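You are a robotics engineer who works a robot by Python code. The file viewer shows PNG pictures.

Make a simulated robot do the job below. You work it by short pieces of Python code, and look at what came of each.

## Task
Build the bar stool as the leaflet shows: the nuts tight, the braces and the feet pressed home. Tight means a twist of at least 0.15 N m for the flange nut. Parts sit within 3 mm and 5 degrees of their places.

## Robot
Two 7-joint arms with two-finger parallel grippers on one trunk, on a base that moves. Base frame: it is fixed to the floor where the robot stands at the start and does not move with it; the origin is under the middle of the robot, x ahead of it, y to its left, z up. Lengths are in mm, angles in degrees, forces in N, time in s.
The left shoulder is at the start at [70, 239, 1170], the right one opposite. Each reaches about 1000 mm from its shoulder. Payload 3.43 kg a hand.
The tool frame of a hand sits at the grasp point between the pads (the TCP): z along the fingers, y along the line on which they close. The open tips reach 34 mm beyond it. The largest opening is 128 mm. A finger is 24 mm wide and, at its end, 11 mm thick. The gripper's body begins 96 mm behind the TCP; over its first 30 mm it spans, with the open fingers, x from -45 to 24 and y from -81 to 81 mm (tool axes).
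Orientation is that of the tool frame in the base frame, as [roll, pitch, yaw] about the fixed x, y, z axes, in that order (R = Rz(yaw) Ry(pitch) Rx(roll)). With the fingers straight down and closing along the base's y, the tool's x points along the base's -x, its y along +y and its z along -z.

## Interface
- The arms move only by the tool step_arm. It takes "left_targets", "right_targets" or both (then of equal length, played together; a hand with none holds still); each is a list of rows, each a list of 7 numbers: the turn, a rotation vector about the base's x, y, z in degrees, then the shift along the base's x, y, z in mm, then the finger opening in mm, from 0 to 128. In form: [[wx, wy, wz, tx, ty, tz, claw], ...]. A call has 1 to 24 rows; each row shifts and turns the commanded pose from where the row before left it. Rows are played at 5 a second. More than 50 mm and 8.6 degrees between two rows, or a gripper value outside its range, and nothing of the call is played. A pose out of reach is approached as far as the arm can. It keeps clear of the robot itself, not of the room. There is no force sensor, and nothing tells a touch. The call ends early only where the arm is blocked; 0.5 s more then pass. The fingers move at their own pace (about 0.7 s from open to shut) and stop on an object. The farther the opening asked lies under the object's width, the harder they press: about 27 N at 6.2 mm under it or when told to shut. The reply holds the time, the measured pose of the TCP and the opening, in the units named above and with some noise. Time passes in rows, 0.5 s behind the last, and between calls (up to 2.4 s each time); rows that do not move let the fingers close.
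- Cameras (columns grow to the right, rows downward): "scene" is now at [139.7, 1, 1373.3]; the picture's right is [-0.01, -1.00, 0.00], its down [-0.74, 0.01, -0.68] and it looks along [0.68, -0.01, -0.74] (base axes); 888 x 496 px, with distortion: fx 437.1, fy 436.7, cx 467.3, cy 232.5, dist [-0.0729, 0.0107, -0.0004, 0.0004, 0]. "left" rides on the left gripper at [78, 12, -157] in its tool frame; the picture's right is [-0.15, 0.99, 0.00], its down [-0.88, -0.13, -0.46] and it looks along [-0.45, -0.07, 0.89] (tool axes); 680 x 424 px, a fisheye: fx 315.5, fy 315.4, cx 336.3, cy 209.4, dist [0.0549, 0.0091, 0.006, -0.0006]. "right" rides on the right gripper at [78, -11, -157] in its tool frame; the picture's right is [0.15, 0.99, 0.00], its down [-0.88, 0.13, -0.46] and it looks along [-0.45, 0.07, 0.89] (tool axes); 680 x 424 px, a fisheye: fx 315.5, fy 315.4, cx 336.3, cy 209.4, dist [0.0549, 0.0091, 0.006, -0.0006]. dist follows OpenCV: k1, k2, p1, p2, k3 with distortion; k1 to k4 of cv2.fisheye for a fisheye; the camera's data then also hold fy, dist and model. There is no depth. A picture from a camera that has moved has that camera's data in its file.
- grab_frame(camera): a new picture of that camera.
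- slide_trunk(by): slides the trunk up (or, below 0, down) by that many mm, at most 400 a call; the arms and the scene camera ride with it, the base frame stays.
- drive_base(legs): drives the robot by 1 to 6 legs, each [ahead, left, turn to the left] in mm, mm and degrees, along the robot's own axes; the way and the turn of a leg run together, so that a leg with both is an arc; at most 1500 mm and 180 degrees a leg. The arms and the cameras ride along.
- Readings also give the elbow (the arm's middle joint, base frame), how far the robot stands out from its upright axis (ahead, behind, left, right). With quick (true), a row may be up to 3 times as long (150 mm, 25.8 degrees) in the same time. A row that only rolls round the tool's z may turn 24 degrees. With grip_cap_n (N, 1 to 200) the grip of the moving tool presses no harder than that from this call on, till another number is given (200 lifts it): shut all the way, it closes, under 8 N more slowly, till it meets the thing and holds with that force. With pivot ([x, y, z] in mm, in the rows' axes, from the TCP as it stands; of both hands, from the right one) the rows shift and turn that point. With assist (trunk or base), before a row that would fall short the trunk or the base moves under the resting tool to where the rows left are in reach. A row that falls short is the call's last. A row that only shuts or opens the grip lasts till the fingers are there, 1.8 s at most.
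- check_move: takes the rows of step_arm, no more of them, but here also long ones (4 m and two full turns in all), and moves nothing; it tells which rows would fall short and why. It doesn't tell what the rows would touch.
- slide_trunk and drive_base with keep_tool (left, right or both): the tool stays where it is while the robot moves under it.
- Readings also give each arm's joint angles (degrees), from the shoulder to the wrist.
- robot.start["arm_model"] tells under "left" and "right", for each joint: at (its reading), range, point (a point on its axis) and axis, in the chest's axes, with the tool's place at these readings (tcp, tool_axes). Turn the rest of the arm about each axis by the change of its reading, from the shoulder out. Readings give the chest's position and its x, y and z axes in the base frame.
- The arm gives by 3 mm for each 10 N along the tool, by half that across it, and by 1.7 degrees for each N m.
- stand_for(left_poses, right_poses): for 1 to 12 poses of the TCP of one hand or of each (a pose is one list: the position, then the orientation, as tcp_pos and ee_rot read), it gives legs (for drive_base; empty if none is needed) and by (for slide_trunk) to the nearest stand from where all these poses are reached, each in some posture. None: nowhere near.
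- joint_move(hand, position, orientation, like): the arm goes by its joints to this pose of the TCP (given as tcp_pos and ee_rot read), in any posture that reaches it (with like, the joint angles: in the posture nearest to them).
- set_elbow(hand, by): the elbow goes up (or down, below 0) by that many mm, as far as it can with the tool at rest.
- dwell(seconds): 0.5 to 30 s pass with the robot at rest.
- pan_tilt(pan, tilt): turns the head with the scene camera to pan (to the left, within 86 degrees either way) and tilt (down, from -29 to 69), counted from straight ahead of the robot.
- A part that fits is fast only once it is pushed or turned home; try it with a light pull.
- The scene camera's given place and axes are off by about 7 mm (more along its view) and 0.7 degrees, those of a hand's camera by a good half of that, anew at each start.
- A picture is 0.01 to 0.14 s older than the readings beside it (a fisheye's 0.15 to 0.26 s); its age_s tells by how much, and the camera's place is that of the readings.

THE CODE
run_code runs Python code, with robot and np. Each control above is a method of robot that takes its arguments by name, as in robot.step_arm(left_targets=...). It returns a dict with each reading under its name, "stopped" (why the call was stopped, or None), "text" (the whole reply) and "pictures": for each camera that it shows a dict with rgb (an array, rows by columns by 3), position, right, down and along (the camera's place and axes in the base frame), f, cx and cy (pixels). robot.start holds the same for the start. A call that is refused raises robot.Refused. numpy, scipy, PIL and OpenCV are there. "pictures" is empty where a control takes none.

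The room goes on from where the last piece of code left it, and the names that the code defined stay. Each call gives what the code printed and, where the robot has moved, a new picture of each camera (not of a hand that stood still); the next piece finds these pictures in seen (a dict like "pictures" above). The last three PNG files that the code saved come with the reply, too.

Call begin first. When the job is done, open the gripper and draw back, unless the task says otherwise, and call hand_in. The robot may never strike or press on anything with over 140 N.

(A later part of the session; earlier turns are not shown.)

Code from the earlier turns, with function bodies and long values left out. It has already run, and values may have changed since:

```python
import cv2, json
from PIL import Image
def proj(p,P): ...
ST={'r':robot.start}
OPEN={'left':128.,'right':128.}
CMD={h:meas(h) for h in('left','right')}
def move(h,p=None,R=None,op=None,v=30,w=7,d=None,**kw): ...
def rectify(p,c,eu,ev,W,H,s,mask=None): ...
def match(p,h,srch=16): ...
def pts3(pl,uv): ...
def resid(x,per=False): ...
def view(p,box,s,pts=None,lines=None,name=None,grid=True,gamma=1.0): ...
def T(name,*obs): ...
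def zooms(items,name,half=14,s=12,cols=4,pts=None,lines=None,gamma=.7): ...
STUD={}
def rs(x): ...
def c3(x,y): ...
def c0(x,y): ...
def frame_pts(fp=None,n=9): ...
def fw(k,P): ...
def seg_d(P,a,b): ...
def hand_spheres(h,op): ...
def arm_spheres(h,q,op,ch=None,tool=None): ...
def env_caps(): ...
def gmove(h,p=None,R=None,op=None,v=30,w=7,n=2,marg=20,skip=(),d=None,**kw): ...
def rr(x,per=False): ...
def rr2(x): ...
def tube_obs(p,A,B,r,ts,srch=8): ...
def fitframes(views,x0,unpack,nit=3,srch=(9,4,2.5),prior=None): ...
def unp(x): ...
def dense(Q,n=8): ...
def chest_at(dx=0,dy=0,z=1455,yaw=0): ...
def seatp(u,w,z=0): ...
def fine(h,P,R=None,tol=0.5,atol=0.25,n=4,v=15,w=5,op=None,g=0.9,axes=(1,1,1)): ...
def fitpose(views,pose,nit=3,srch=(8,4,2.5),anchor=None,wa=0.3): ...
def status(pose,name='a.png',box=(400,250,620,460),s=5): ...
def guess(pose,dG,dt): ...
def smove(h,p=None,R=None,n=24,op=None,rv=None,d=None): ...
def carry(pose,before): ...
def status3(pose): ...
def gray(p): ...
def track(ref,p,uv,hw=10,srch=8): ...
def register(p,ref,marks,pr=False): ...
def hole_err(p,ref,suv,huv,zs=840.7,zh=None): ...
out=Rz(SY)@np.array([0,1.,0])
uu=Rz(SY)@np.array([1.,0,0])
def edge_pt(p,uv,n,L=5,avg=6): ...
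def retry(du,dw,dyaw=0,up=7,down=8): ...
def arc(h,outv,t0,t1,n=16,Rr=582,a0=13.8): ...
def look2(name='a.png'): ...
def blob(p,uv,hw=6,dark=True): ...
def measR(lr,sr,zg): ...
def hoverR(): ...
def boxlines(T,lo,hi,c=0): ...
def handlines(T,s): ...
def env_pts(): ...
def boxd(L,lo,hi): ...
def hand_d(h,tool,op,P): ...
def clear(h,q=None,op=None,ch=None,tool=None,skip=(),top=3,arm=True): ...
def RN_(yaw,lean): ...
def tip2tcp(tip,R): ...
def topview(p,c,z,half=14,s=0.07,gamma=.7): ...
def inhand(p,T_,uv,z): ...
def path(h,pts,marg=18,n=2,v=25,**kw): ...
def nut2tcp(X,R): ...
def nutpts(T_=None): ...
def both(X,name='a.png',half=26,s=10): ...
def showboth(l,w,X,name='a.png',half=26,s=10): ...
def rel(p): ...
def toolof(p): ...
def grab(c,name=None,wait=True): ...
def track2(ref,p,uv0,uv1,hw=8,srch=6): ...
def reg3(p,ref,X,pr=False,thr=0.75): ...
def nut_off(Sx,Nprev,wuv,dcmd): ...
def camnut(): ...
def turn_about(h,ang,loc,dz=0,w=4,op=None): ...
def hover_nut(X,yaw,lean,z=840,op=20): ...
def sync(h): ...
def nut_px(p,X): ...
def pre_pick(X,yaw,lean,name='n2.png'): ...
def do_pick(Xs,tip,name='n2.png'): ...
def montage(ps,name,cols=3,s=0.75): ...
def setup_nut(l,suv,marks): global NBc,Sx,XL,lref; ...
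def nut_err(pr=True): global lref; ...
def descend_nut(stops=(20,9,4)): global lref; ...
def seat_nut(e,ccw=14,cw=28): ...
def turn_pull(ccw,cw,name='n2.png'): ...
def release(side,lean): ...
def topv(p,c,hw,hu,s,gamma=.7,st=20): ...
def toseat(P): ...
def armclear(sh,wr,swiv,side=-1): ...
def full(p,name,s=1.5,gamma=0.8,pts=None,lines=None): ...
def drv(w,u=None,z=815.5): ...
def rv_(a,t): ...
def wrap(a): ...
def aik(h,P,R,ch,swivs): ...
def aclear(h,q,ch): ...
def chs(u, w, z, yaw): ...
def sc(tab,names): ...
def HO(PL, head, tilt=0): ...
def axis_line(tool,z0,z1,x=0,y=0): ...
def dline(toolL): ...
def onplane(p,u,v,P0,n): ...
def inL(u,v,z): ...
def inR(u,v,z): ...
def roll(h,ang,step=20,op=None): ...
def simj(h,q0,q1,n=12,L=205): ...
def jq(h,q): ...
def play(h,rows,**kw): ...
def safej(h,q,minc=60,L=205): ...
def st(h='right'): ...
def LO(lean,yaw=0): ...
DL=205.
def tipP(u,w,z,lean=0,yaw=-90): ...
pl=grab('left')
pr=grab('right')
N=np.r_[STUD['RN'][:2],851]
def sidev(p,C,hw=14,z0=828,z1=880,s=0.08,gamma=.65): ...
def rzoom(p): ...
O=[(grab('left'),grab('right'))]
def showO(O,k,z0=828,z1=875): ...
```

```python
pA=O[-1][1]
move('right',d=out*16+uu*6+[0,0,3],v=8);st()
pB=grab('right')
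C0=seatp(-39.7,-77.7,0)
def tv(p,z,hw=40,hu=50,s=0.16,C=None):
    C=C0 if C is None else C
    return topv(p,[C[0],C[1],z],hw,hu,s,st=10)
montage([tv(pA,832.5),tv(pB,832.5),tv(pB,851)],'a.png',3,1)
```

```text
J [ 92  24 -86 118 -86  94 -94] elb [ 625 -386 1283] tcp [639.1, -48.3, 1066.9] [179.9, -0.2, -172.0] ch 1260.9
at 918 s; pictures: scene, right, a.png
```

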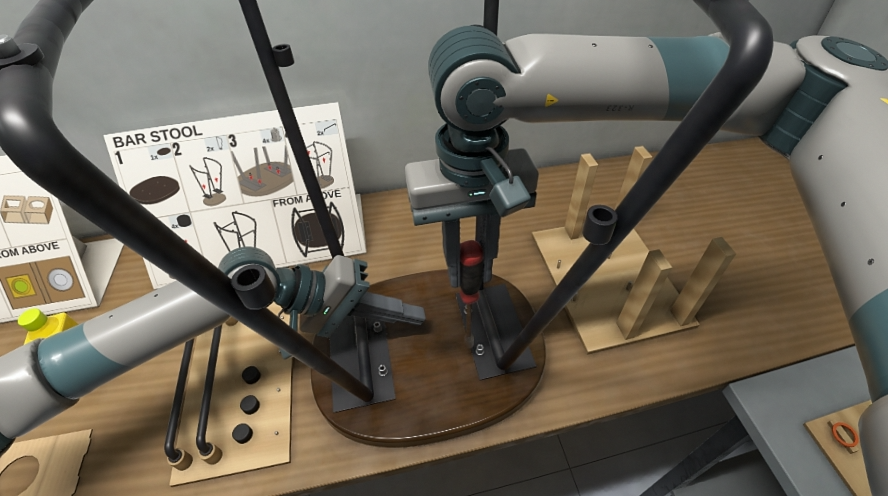

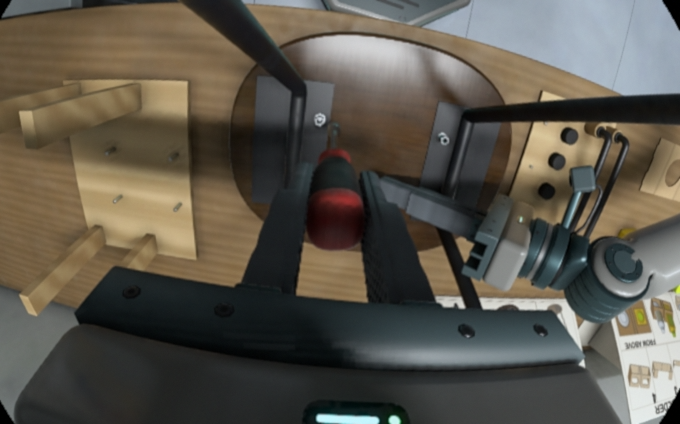

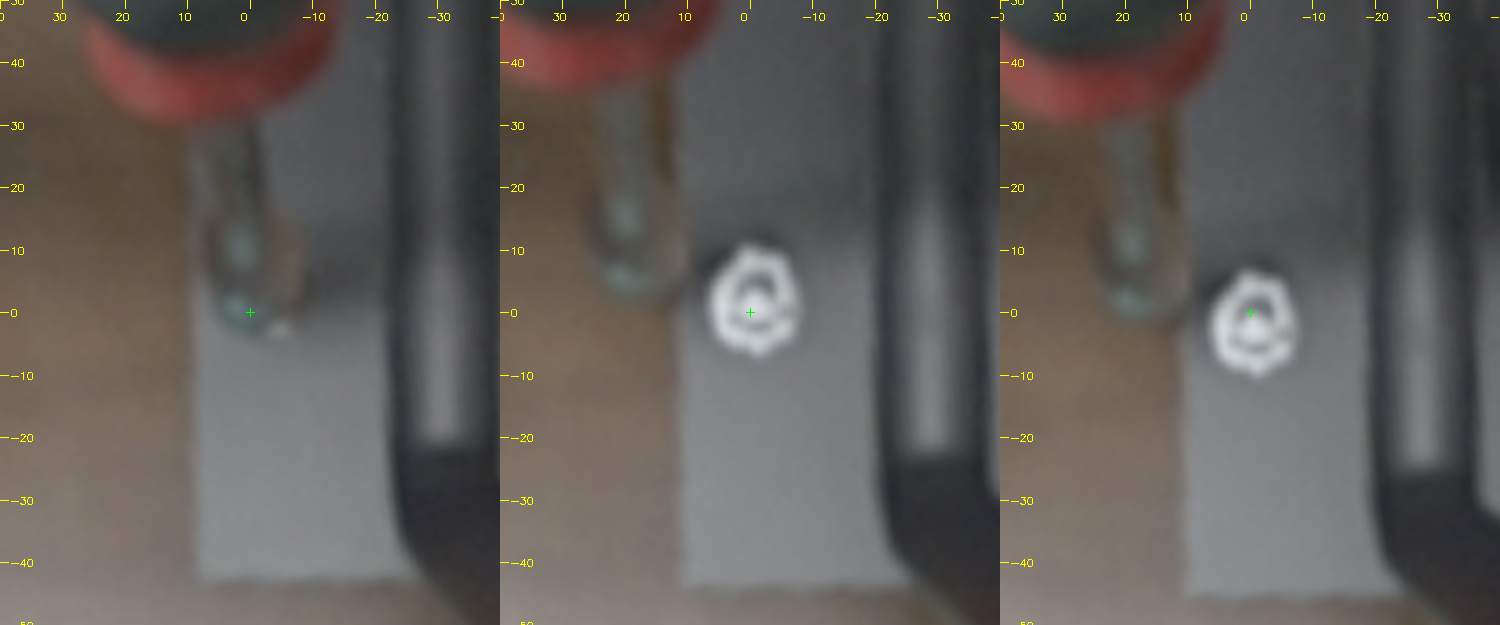

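```python
from scipy.ndimage import gaussian_filter1d as g1
def seatw(P): return toseat(np.array(P,float))
def plate_edge(p,sg,us):
    """w of the plate's inner edge; sg=-1 right frame, +1 left frame"""
    ws=sg*65.8+np.arange(-7,7.01,.1);o=[]
    for u in us:
        U=np.arange(u-4,u+4.1,.5);P=seatp(0,0,2.2)+U[:,None,None]*uu+ws[None,:,None]*out
        uv=proj(p,P.reshape(-1,3)).astype(np.float32).reshape(len(U),len(ws),2)
        im=cv2.remap(p['rgb'].astype(np.float32),uv[...,0],uv[...,1],cv2.INTER_CUBIC).mean(0)
        f=(im[:,0]-im[:,2])/(im.sum(1)+1);g=-sg*g1(f,5,order=1);k=np.argmax(g[15:-15])+15
        gg=np.clip(g-0.4*g[k],0,None)*(np.abs(np.arange(len(g))-k)<25);o.append((gg*ws).sum()/gg.sum())
    return np.array(o)
for p in (pA,pB,O[0][1]): print(plate_edge(p,-1,(-76,-68,-60,-52)).round(2))
def tipw(p,px=(333.3,126.3)):
    t=p['tool'];return seatw(onplane(p,px[0],px[1],t[0]+t[1][:,2]*DL,t[1][:,2]))
print([tipw(p).round(2) for p in (pA,pB,O[0][1])])
# nut centre in pB
for z in (840.7,851):
    im=topv(pB,[C0[0],C0[1],z],12,12,0.04,gamma=1.3,st=5);Image.fromarray(im).save('t%d.png'%z)
montage([topv(pB,[C0[0],C0[1],z],12,12,0.04,gamma=1.3,st=5) for z in (840.7,851)],'a.png',2,1)
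def sockx(p,C,z0=860,z1=866):
    C=np.array([C[0],C[1],(z0+z1)/2]);d=C-np.array(p['position']);d[2]=0;d/=np.linalg.norm(d);ex=np.cross(d,[0,0,1.])
    s=.1;W=320;im=rectify(p,C,ex,np.array([0,0,-1.]),W,int((z1-z0)/s),s).astype(float).mean(0);x=(np.arange(W)-W/2)*s
    f=(im[:,0]-im[:,2])/(im.sum(1)+1);g=g1(f,4,order=1);n=141
    sc=g[:-n]-g[n:];k=np.argmax(sc);return x[k]+n*s/2,f,x
for a,b in O: print(sockx(a,STUD['RN'])[0])
import os
for z in (840,851): os.remove('t%d.png'%z)
```

```text
[-68.39 -68.38 -68.29 -68.03]
[-66.1  -66.   -65.99 -65.67]
[-65.26 -65.04 -65.06 -64.96]
[array([-42.14, -79.9 ,  28.46]), array([-37.81, -61.52,  31.88]), array([-41.99, -75.19,  31.18])]
3.7500000000000004
3.9500000000000006
at 918 s; pictures: a.png
```

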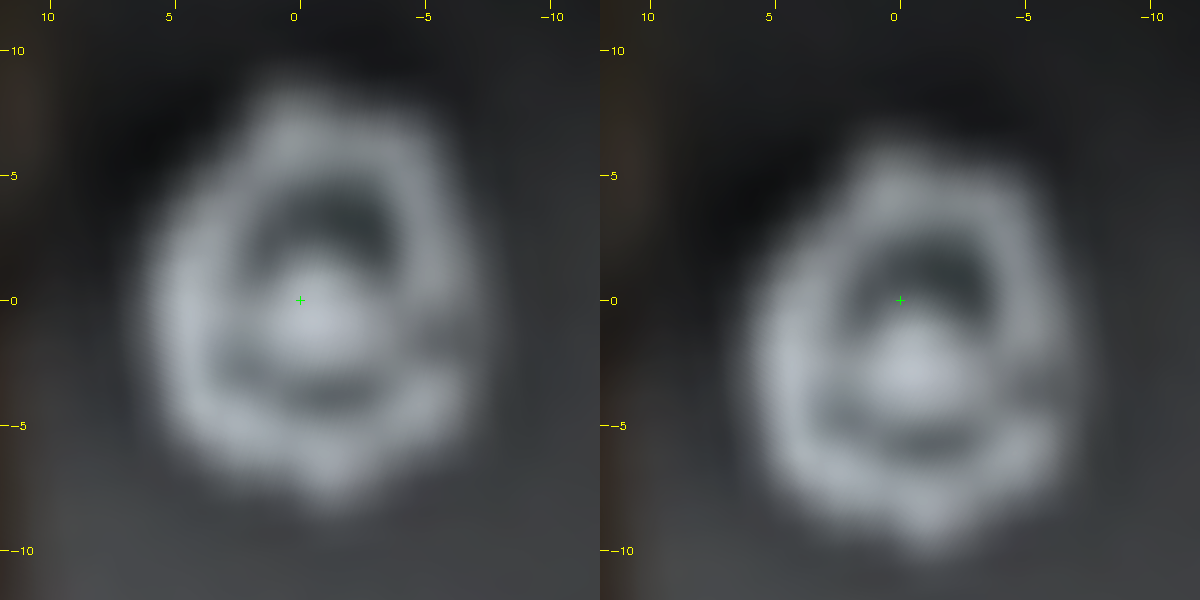

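```python
NK={'RN':dict(sg=-1,us=(-76,-68,-60,-52),dw=-12.6,nx=1.5,ref=pl)}
def fixpose(p,ref):
    q=dict(ref);q['rgb']=p['rgb'];return q
def offs(k):
    n=NK[k];a=fixpose(grab('left'),n['ref']);b=grab('right',wait=False)
    du=sockx(a,STUD[k])[0]-n['nx'];e=plate_edge(b,n['sg'],n['us']);t=tipw(b);dw=np.median(e)+n['dw']-t[1]
    print('du %.2f dw %.2f tipz %.1f tcpz %.1f'%(du,dw,t[2],ST['r']['right_tcp_pos'][2]),e.round(1))
    return du,dw,a,b
move('right',d=-out*16.5-uu*4+[0,0,0],v=8)
O=[]
for dz in (-2,-2,-2,0):
    du,dw,a,b=offs('RN');O.append((a,b))
    if dz: move('right',d=uu*du+out*dw+[0,0,dz],v=3)
showO(O,'RN')
```

```text
du 0.25 dw -0.65 tipz 31.4 tcpz 1067.9 [-65.9 -65.8 -65.7 -65.6]
du -1.05 dw -0.16 tipz 28.5 tcpz 1064.7 [-66.3 -66.2 -66.5 -66.1]
du 1.25 dw 0.67 tipz 28.5 tcpz 1063.0 [-66.4 -66.2 -66.2 -66.1]
du -0.35 dw -0.80 tipz 24.6 tcpz 1060.4 [-65.9 -65.8 -65.6 -65.5]
at 923 s; pictures: scene, right, a.png, b.png
```

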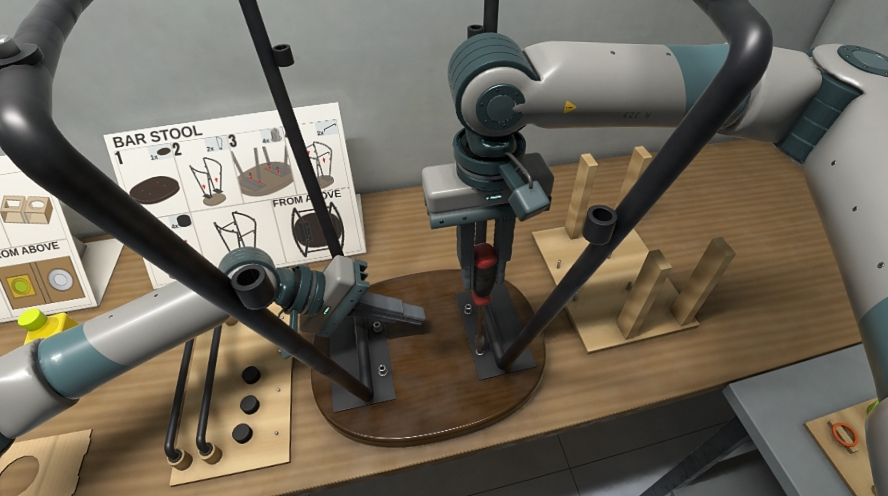

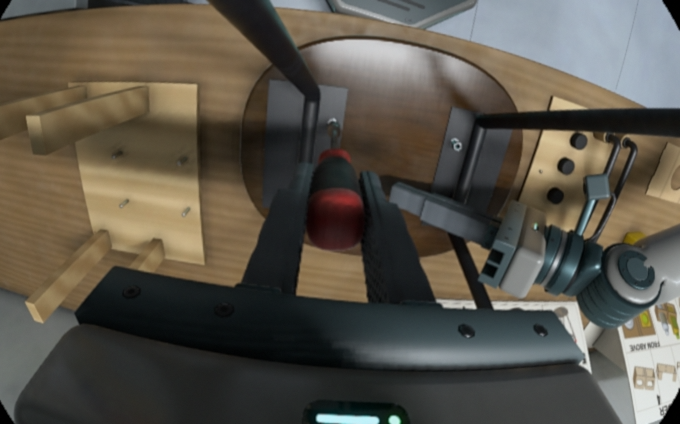

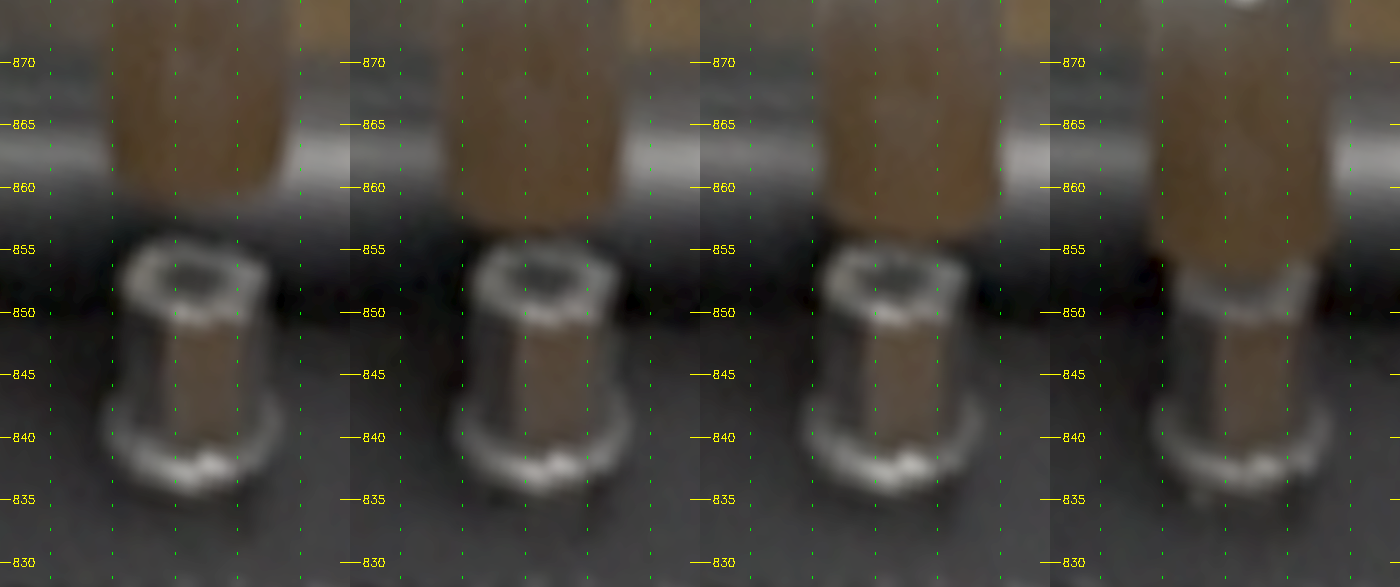

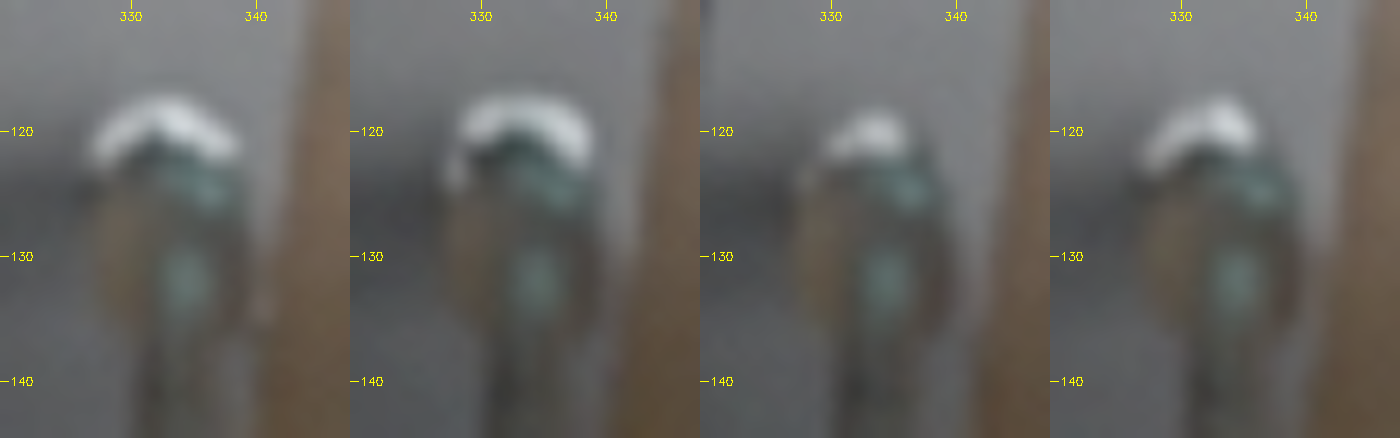

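```python
O=[]
def LF_(k): return fixpose(grab('left'),NK[k]['ref'])
move('right',d=-uu*0.15-out*0.4+[0,0,-5.2],v=2);O.append((LF_('RN'),None));st()
for i in range(4):
    roll('right',15);O.append((LF_('RN'),None));st()
showO(O,'RN')
```

```text
J [ 91  26 -86 119 -87  93 -95] elb [ 622 -401 1275] tcp [640.3, -64.2, 1057.3] [179.8, -0.2, -172.0] ch 1260.9
J [ 91  26 -86 119 -87  93 -80] elb [ 616 -401 1275] tcp [638.3, -63.6, 1057.3] [179.8, -0.1, 173.3] ch 1260.9
J [ 91  26 -86 119 -87  93 -65] elb [ 619 -403 1276] tcp [638.7, -63.3, 1057.3] [-180.0, -0.1, 158.3] ch 1260.9
J [ 91  26 -87 119 -87  92 -50] elb [ 619 -404 1279] tcp [638.3, -63.8, 1056.9] [180.0, -0.1, 143.3] ch 1266.4
J [ 91  26 -87 119 -87  93 -36] elb [ 621 -402 1282] tcp [639.6, -64.0, 1057.1] [-179.9, -0.1, 128.5] ch 1266.4
at 929 s; pictures: scene, right, a.png
```

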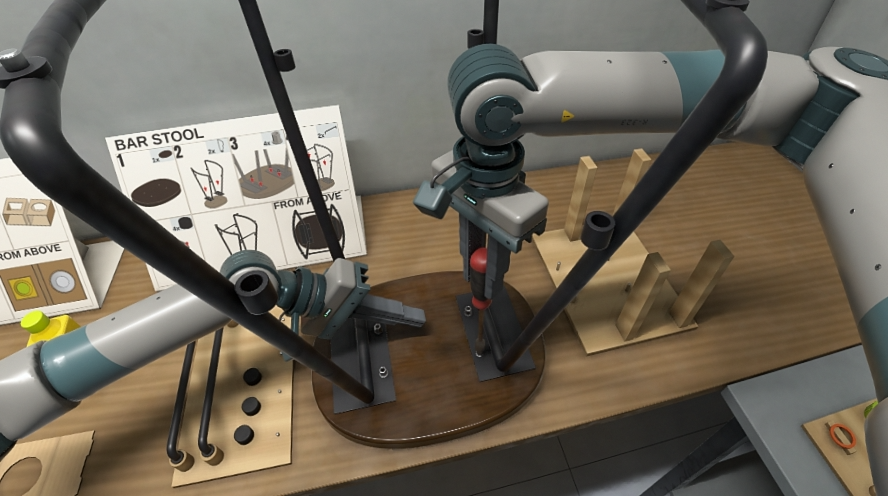

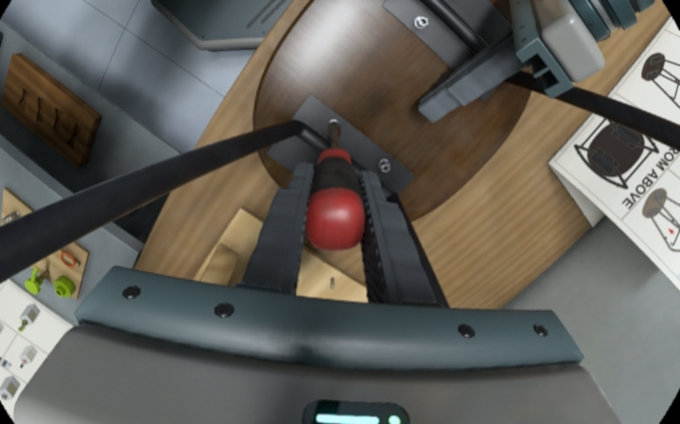

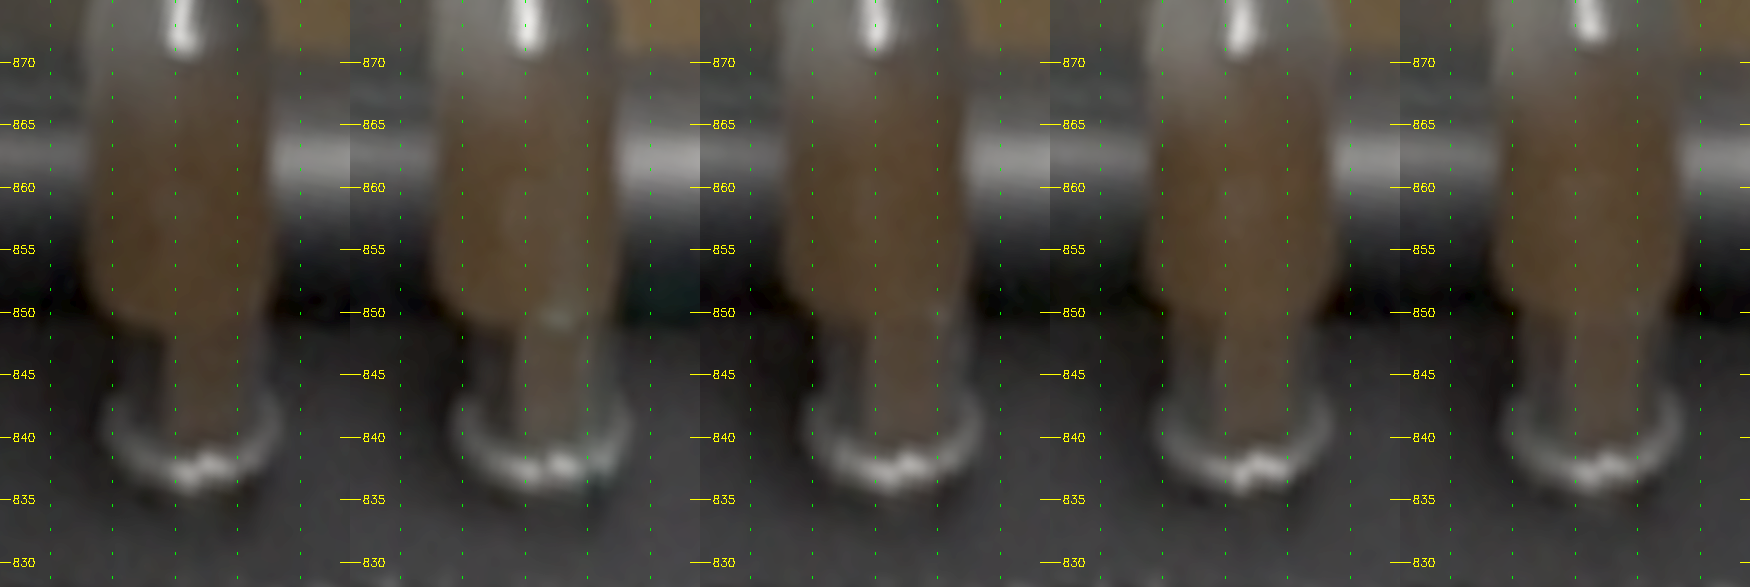

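```python
def sidearr(p,C,z0,z1,hw=12,s=.1):
    C=np.array([C[0],C[1],(z0+z1)/2]);d=C-np.array(p['position']);d[2]=0;d/=np.linalg.norm(d);ex=np.cross(d,[0,0,1.])
    W,H=int(2*hw/s),int((z1-z0)/s);im=rectify(p,C,ex,np.array([0,0,-1.]),W,H,s).astype(float)
    return im,(np.arange(W)-W/2)*s,C[2]-(np.arange(H)-H/2)*s
def glint(p,k,z0=848,z1=895):
    im,x,z=sidearr(p,STUD[k],z0,z1,hw=8);g=im.min(2);g=cv2.GaussianBlur(g,(0,0),3)
    th=g.max()*.6+np.median(g)*.4;m=(g>th).astype(np.uint8);n,lab,stt,cen=cv2.connectedComponentsWithStats(m);i=1+np.argmax(stt[1:,4])
    ys,xs=np.where(lab==i);return round(x[xs].mean(),2),round(z[ys].min(),2),round(z[ys].max(),2),int(g.max())
for a,b in O: print(glint(a,'RN'),round(sockx(a,STUD['RN'])[0],2))
du,dw,a,b=offs('RN');print(glint(a,'RN'))
montage([sidev(a,STUD['RN'],z1=900),view(b,(305,95,365,155),12,gamma=.7)],'a.png',2,1)
```

```text
(np.float64(0.42), np.float64(871.1), np.float64(878.2), 178) 0.25
(np.float64(0.09), np.float64(871.4), np.float64(878.3), 208) -0.05
(np.float64(0.02), np.float64(871.4), np.float64(878.2), 185) -0.25
(np.float64(1.22), np.float64(871.2), np.float64(878.4), 184) 1.15
(np.float64(1.03), np.float64(872.0), np.float64(878.8), 173) 0.95
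du -0.45 dw -0.96 tipz 21.9 tcpz 1057.1 [-67.2 -67.  -66.8 -66.7]
(np.float64(0.97), np.float64(872.0), np.float64(878.5), 178)
at 930 s; pictures: scene, a.png
```

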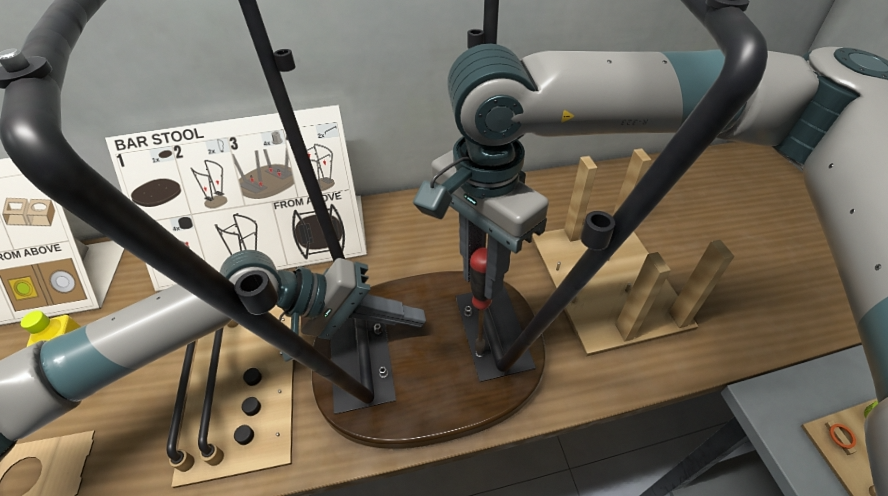

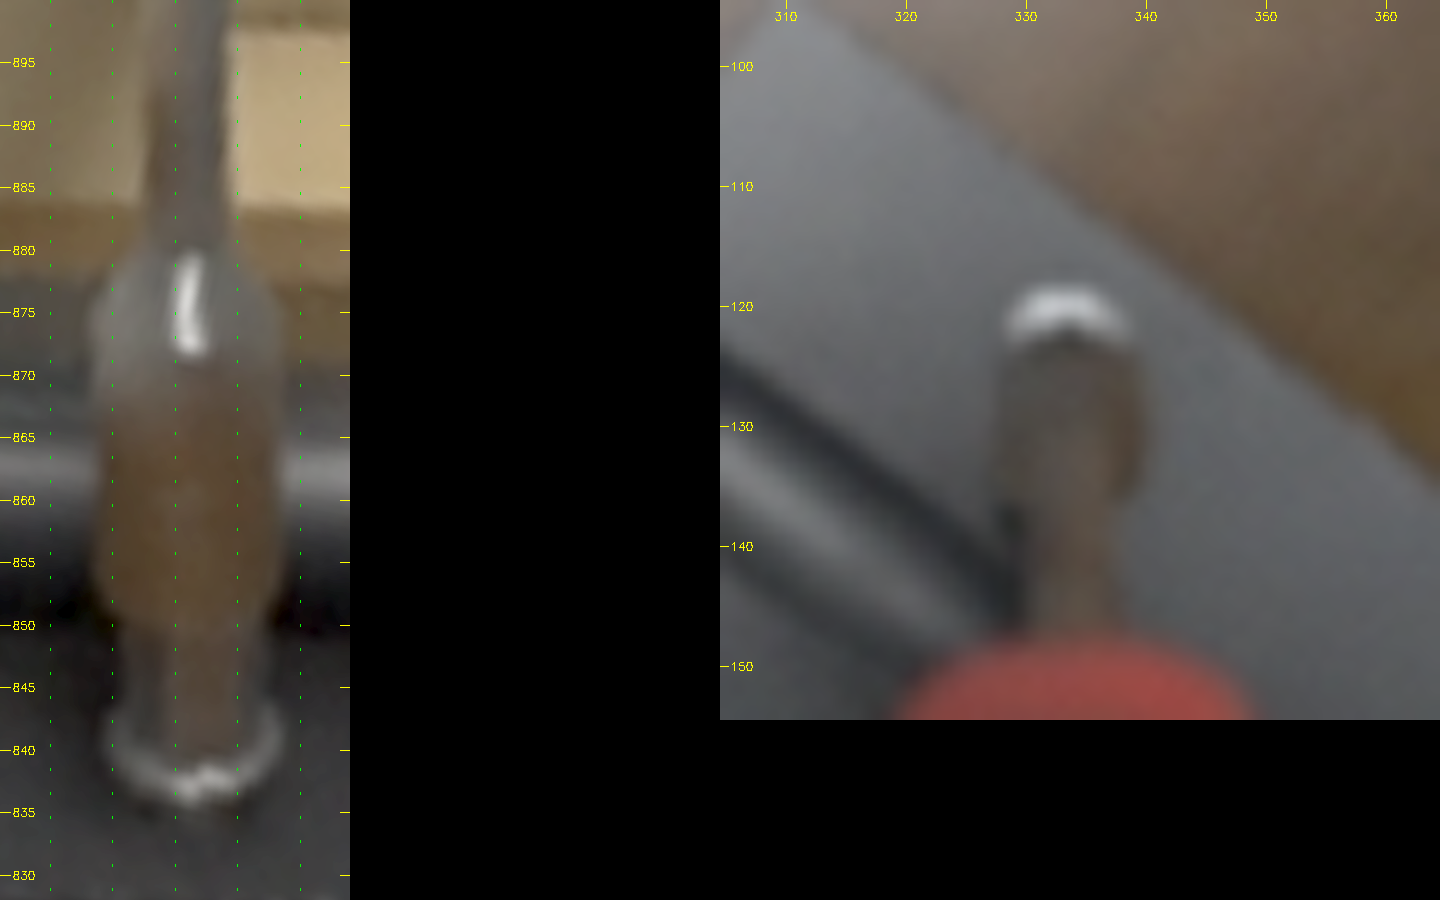

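```python
O=[]
move('right',d=-uu*0.5-out*0.5+[0,0,-0.8],v=2)
for i in range(10):
    a=LF_('RN');g=glint(a,'RN');O.append((a,None));print(round(ST['r']['right_joint angles'][6]),[float(v) for v in g],ST['r']['right_tcp_pos'][2])
    if g[1]<870: break
    roll('right',10)
showO(O[-5:],'RN',z1=885)
```

```text
-36 [0.91, 872.0, 878.2, 173.0] 1055.2
-25 [0.83, 872.1, 877.3, 182.0] 1055.2
-15 [1.46, 871.9, 878.0, 183.0] 1057.0
-5 [1.97, 871.9, 878.6, 178.0] 1057.0
5 [1.95, 871.9, 878.4, 185.0] 1056.9
14 [1.85, 871.8, 878.2, 192.0] 1056.8
24 [1.79, 871.8, 877.6, 190.0] 1056.9
34 [1.9, 871.9, 878.1, 202.0] 1056.9
44 [1.97, 871.8, 878.1, 184.0] 1057.2
55 [1.98, 871.8, 878.2, 195.0] 1057.2
at 942 s; pictures: scene, right, a.png
```

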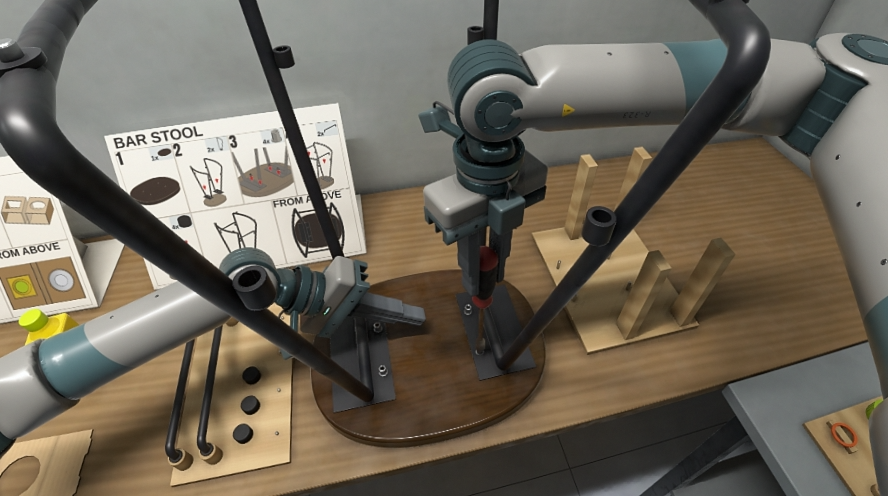

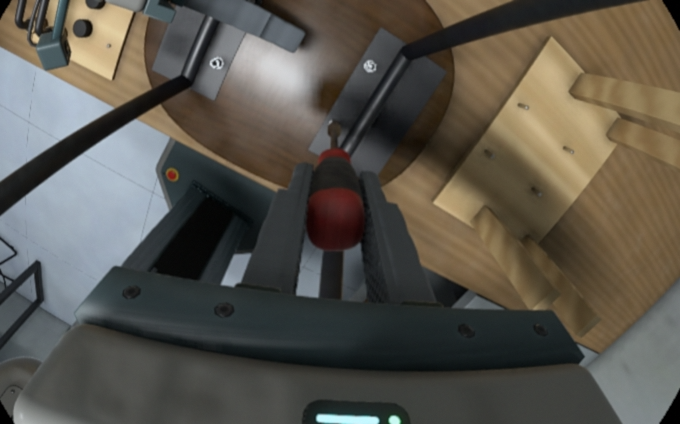

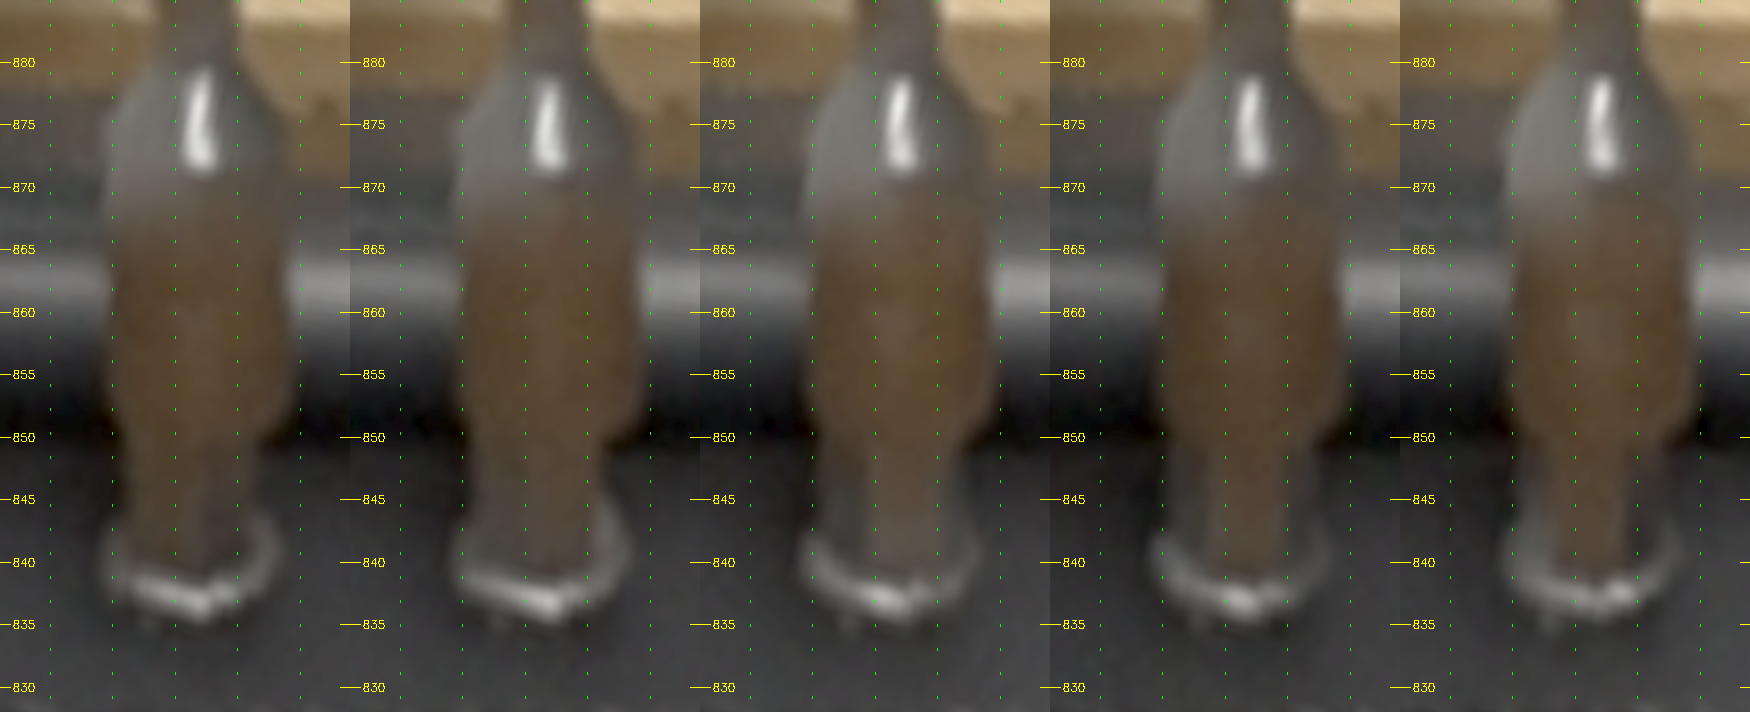

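```python
O=[]
def lk(k,tag=''):
    a=LF_(k);g=glint(a,k);O.append((a,None));print(tag,'J7',round(ST['r']['right_joint angles'][6]),[float(v) for v in g],'z',ST['r']['right_tcp_pos'][2],'cmd',round(CMD['right'][0][2],1),'op',ST['r']['right_opening']);return g
lk('RN')
move('right',d=[0,0,-1.5],v=2);lk('RN')
roll('right',30,step=10);lk('RN')
roll('right',30,step=10);lk('RN')
roll('right',25,step=10);lk('RN')
showO(O[-5:],'RN',z1=885)
```

```text
J7 64 [1.88, 871.0, 877.7, 184.0] z 1055.6 cmd 1055.3 op 28.9
 J7 64 [1.79, 871.0, 877.2, 190.0] z 1055.6 cmd 1053.8 op 28.9
 J7 95 [1.71, 870.9, 877.4, 173.0] z 1056.7 cmd 1053.8 op 28.9
 J7 125 [1.59, 870.8, 877.0, 188.0] z 1056.6 cmd 1053.8 op 28.9
 J7 150 [1.21, 870.9, 877.4, 197.0] z 1056.2 cmd 1053.8 op 28.9
at 949 s; pictures: scene, right, a.png
```

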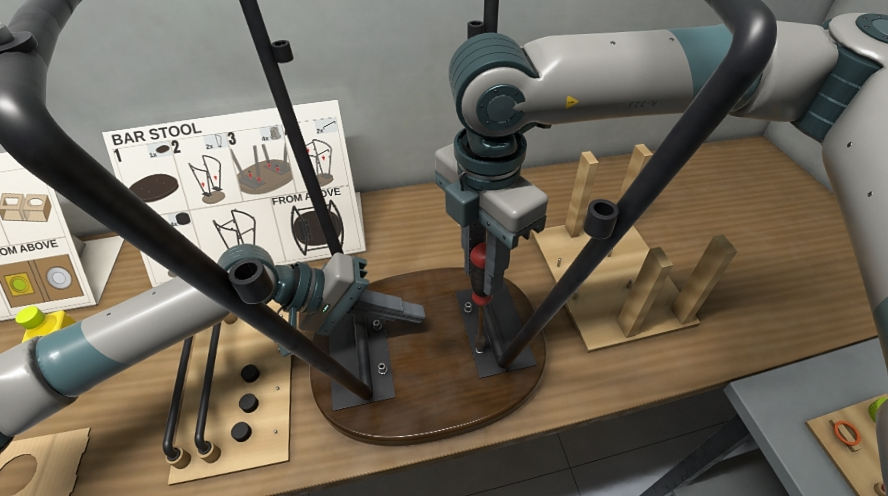

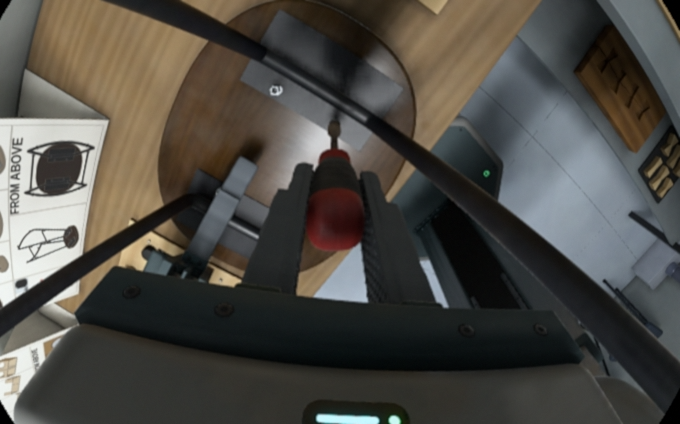

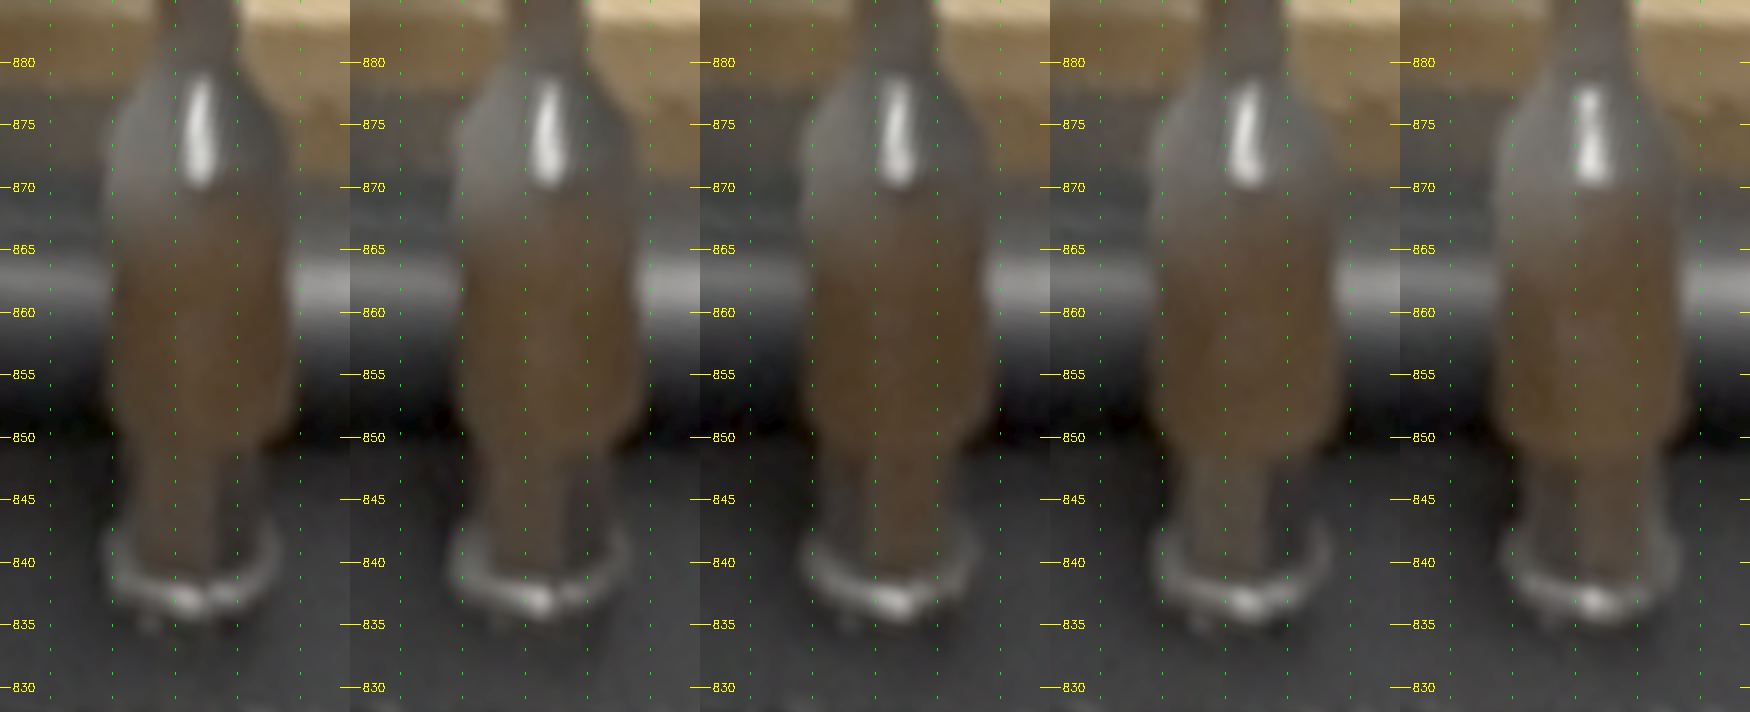

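```python
def flz(p,k,z0=826,z1=841):
    im,x,z=sidearr(p,STUD[k],z0,z1);m=np.abs(x-NK[k]['nx'])<3;g=g1(im[:,m].min(2).mean(1),2);i=np.argmax(g)
    w=np.clip(g-(g[i]*.6+g.min()*.4),0,None)*(np.abs(z-z[i])<2.5);return float((w*z).sum()/w.sum())
print([round(flz(a,'RN'),2) for a,_ in O],round(flz(NK['RN']['ref'],'RN'),2))
def rollz(ang,dz,step=20):
    n=max(1,int(np.ceil(abs(ang)/step-1e-9)));z=CMD['right'][1][:,2]
    return play('right',[list(z*ang/n)+[0,0,0,OPEN['right']]]*n) if dz==0 else play('right',[list(z*ang/n)+[0,0,0,0]]*n)
def setz(z,d=(0,0,0),v=4):
    P=CMD['right'][0]+np.array(d,float);P[2]=z;return move('right',P,v=v)
def lk(k,tag=''):
    a=LF_(k);g=glint(a,k);f=flz(a,k);O.append((a,None))
    print(tag,'J7',round(ST['r']['right_joint angles'][6]),'x %.1f glint %.1f flange %.2f diff %.1f'%(g[0]-NK[k]['nx'],g[1],f,g[1]-f),'z',ST['r']['right_tcp_pos'][2],'cmd',round(CMD['right'][0][2],1),'op',ST['r']['right_opening'],clear('right',skip=('held',),top=1)[0][0]);return g,f
O=[];lk('RN')
setz(1060);lk('RN','up')
roll('right',-300);lk('RN','back')
setz(1053.6);lk('RN','down')
roll('right',300);lk('RN','turned')
showO(O[-5:],'RN',z0=825,z1=885)
```

```text
[837.3, 837.3, 837.21, 837.14, 837.03] 837.53
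 J7 150 x -0.4 glint 870.9 flange 837.02 diff 33.9 z 1056.2 cmd 1053.8 op 28.9 46
up J7 150 x -0.5 glint 873.3 flange 836.98 diff 36.3 z 1059.6 cmd 1060.0 op 28.9 44
back J7 -150 x 0.0 glint 875.3 flange 837.10 diff 38.2 z 1059.4 cmd 1060.0 op 28.9 57
down J7 -150 x -0.5 glint 870.9 flange 837.21 diff 33.7 z 1055.5 cmd 1053.6 op 28.9 56
turned J7 149 x -0.1 glint 868.5 flange 836.19 diff 32.3 z 1053.6 cmd 1053.6 op 28.9 47
at 960 s; pictures: scene, a.png
```

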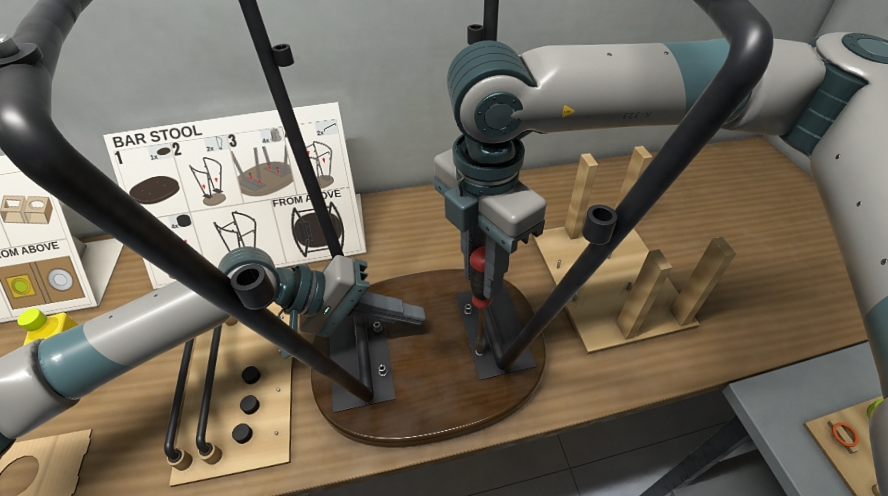

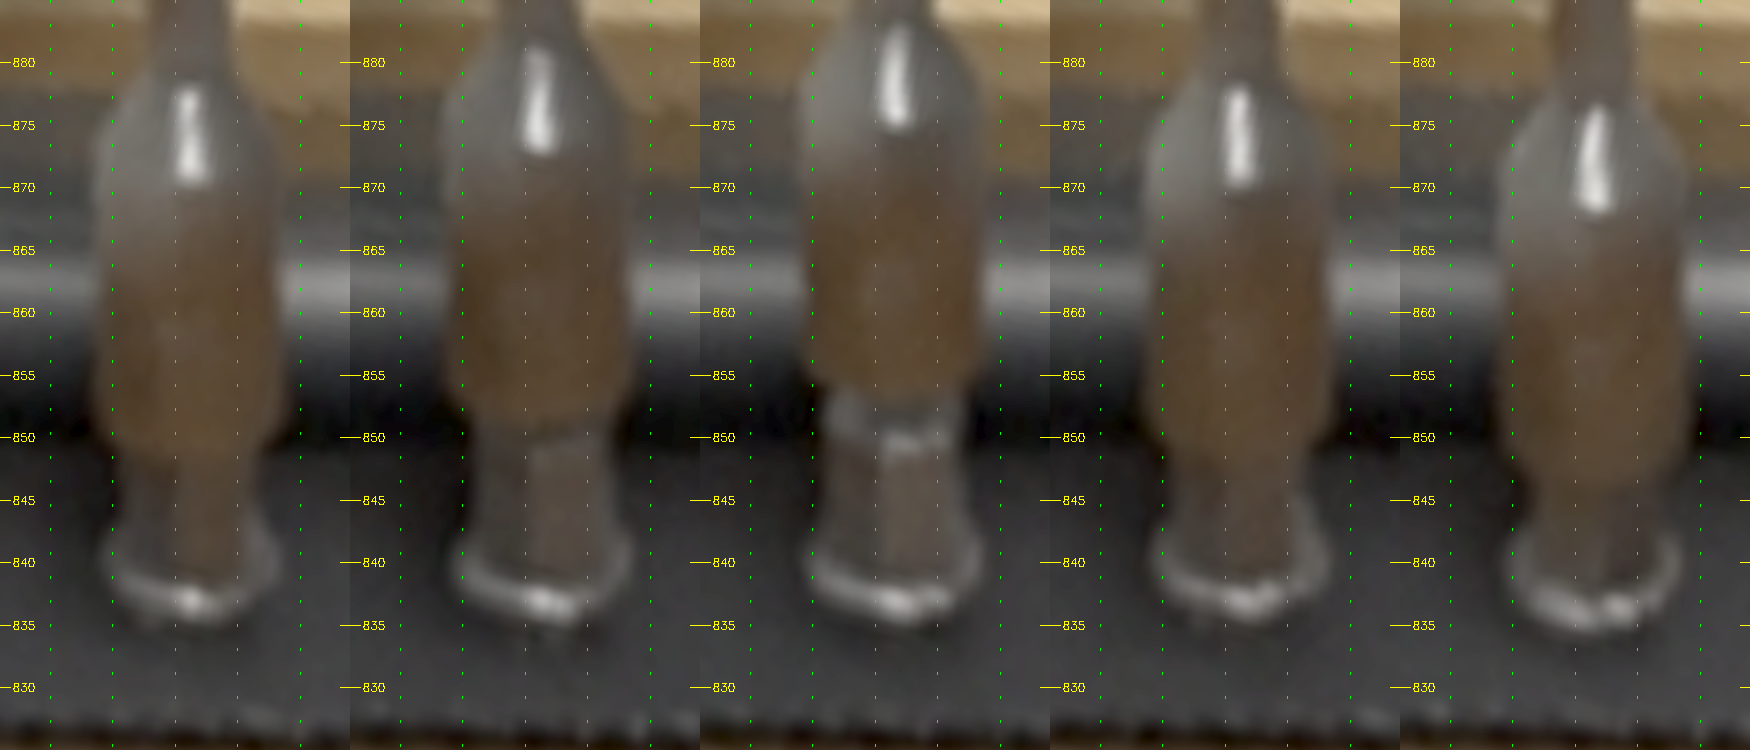

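```python
O=[];lk('RN')
setz(1051);lk('RN','-2.6')
setz(1048);lk('RN','-5.6')
setz(1059.5);lk('RN','up')
roll('right',-300);lk('RN','back')
showO(O[-5:],'RN',z0=825,z1=885)
```

```text
J7 149 x -0.0 glint 868.5 flange 836.24 diff 32.3 z 1053.6 cmd 1053.6 op 28.9 47
-2.6 J7 150 x 0.1 glint 866.0 flange 836.27 diff 29.7 z 1050.9 cmd 1051.0 op 28.9 44
-5.6 J7 150 x 0.1 glint 863.2 flange 836.24 diff 27.0 z 1049.3 cmd 1048.0 op 28.9 44
up J7 149 x 0.3 glint 873.4 flange 836.17 diff 37.2 z 1059.6 cmd 1059.5 op 28.9 49
back J7 -150 x -0.5 glint 874.5 flange 836.19 diff 38.3 z 1060.2 cmd 1059.5 op 28.9 57
at 968 s; pictures: scene, right, a.png
```

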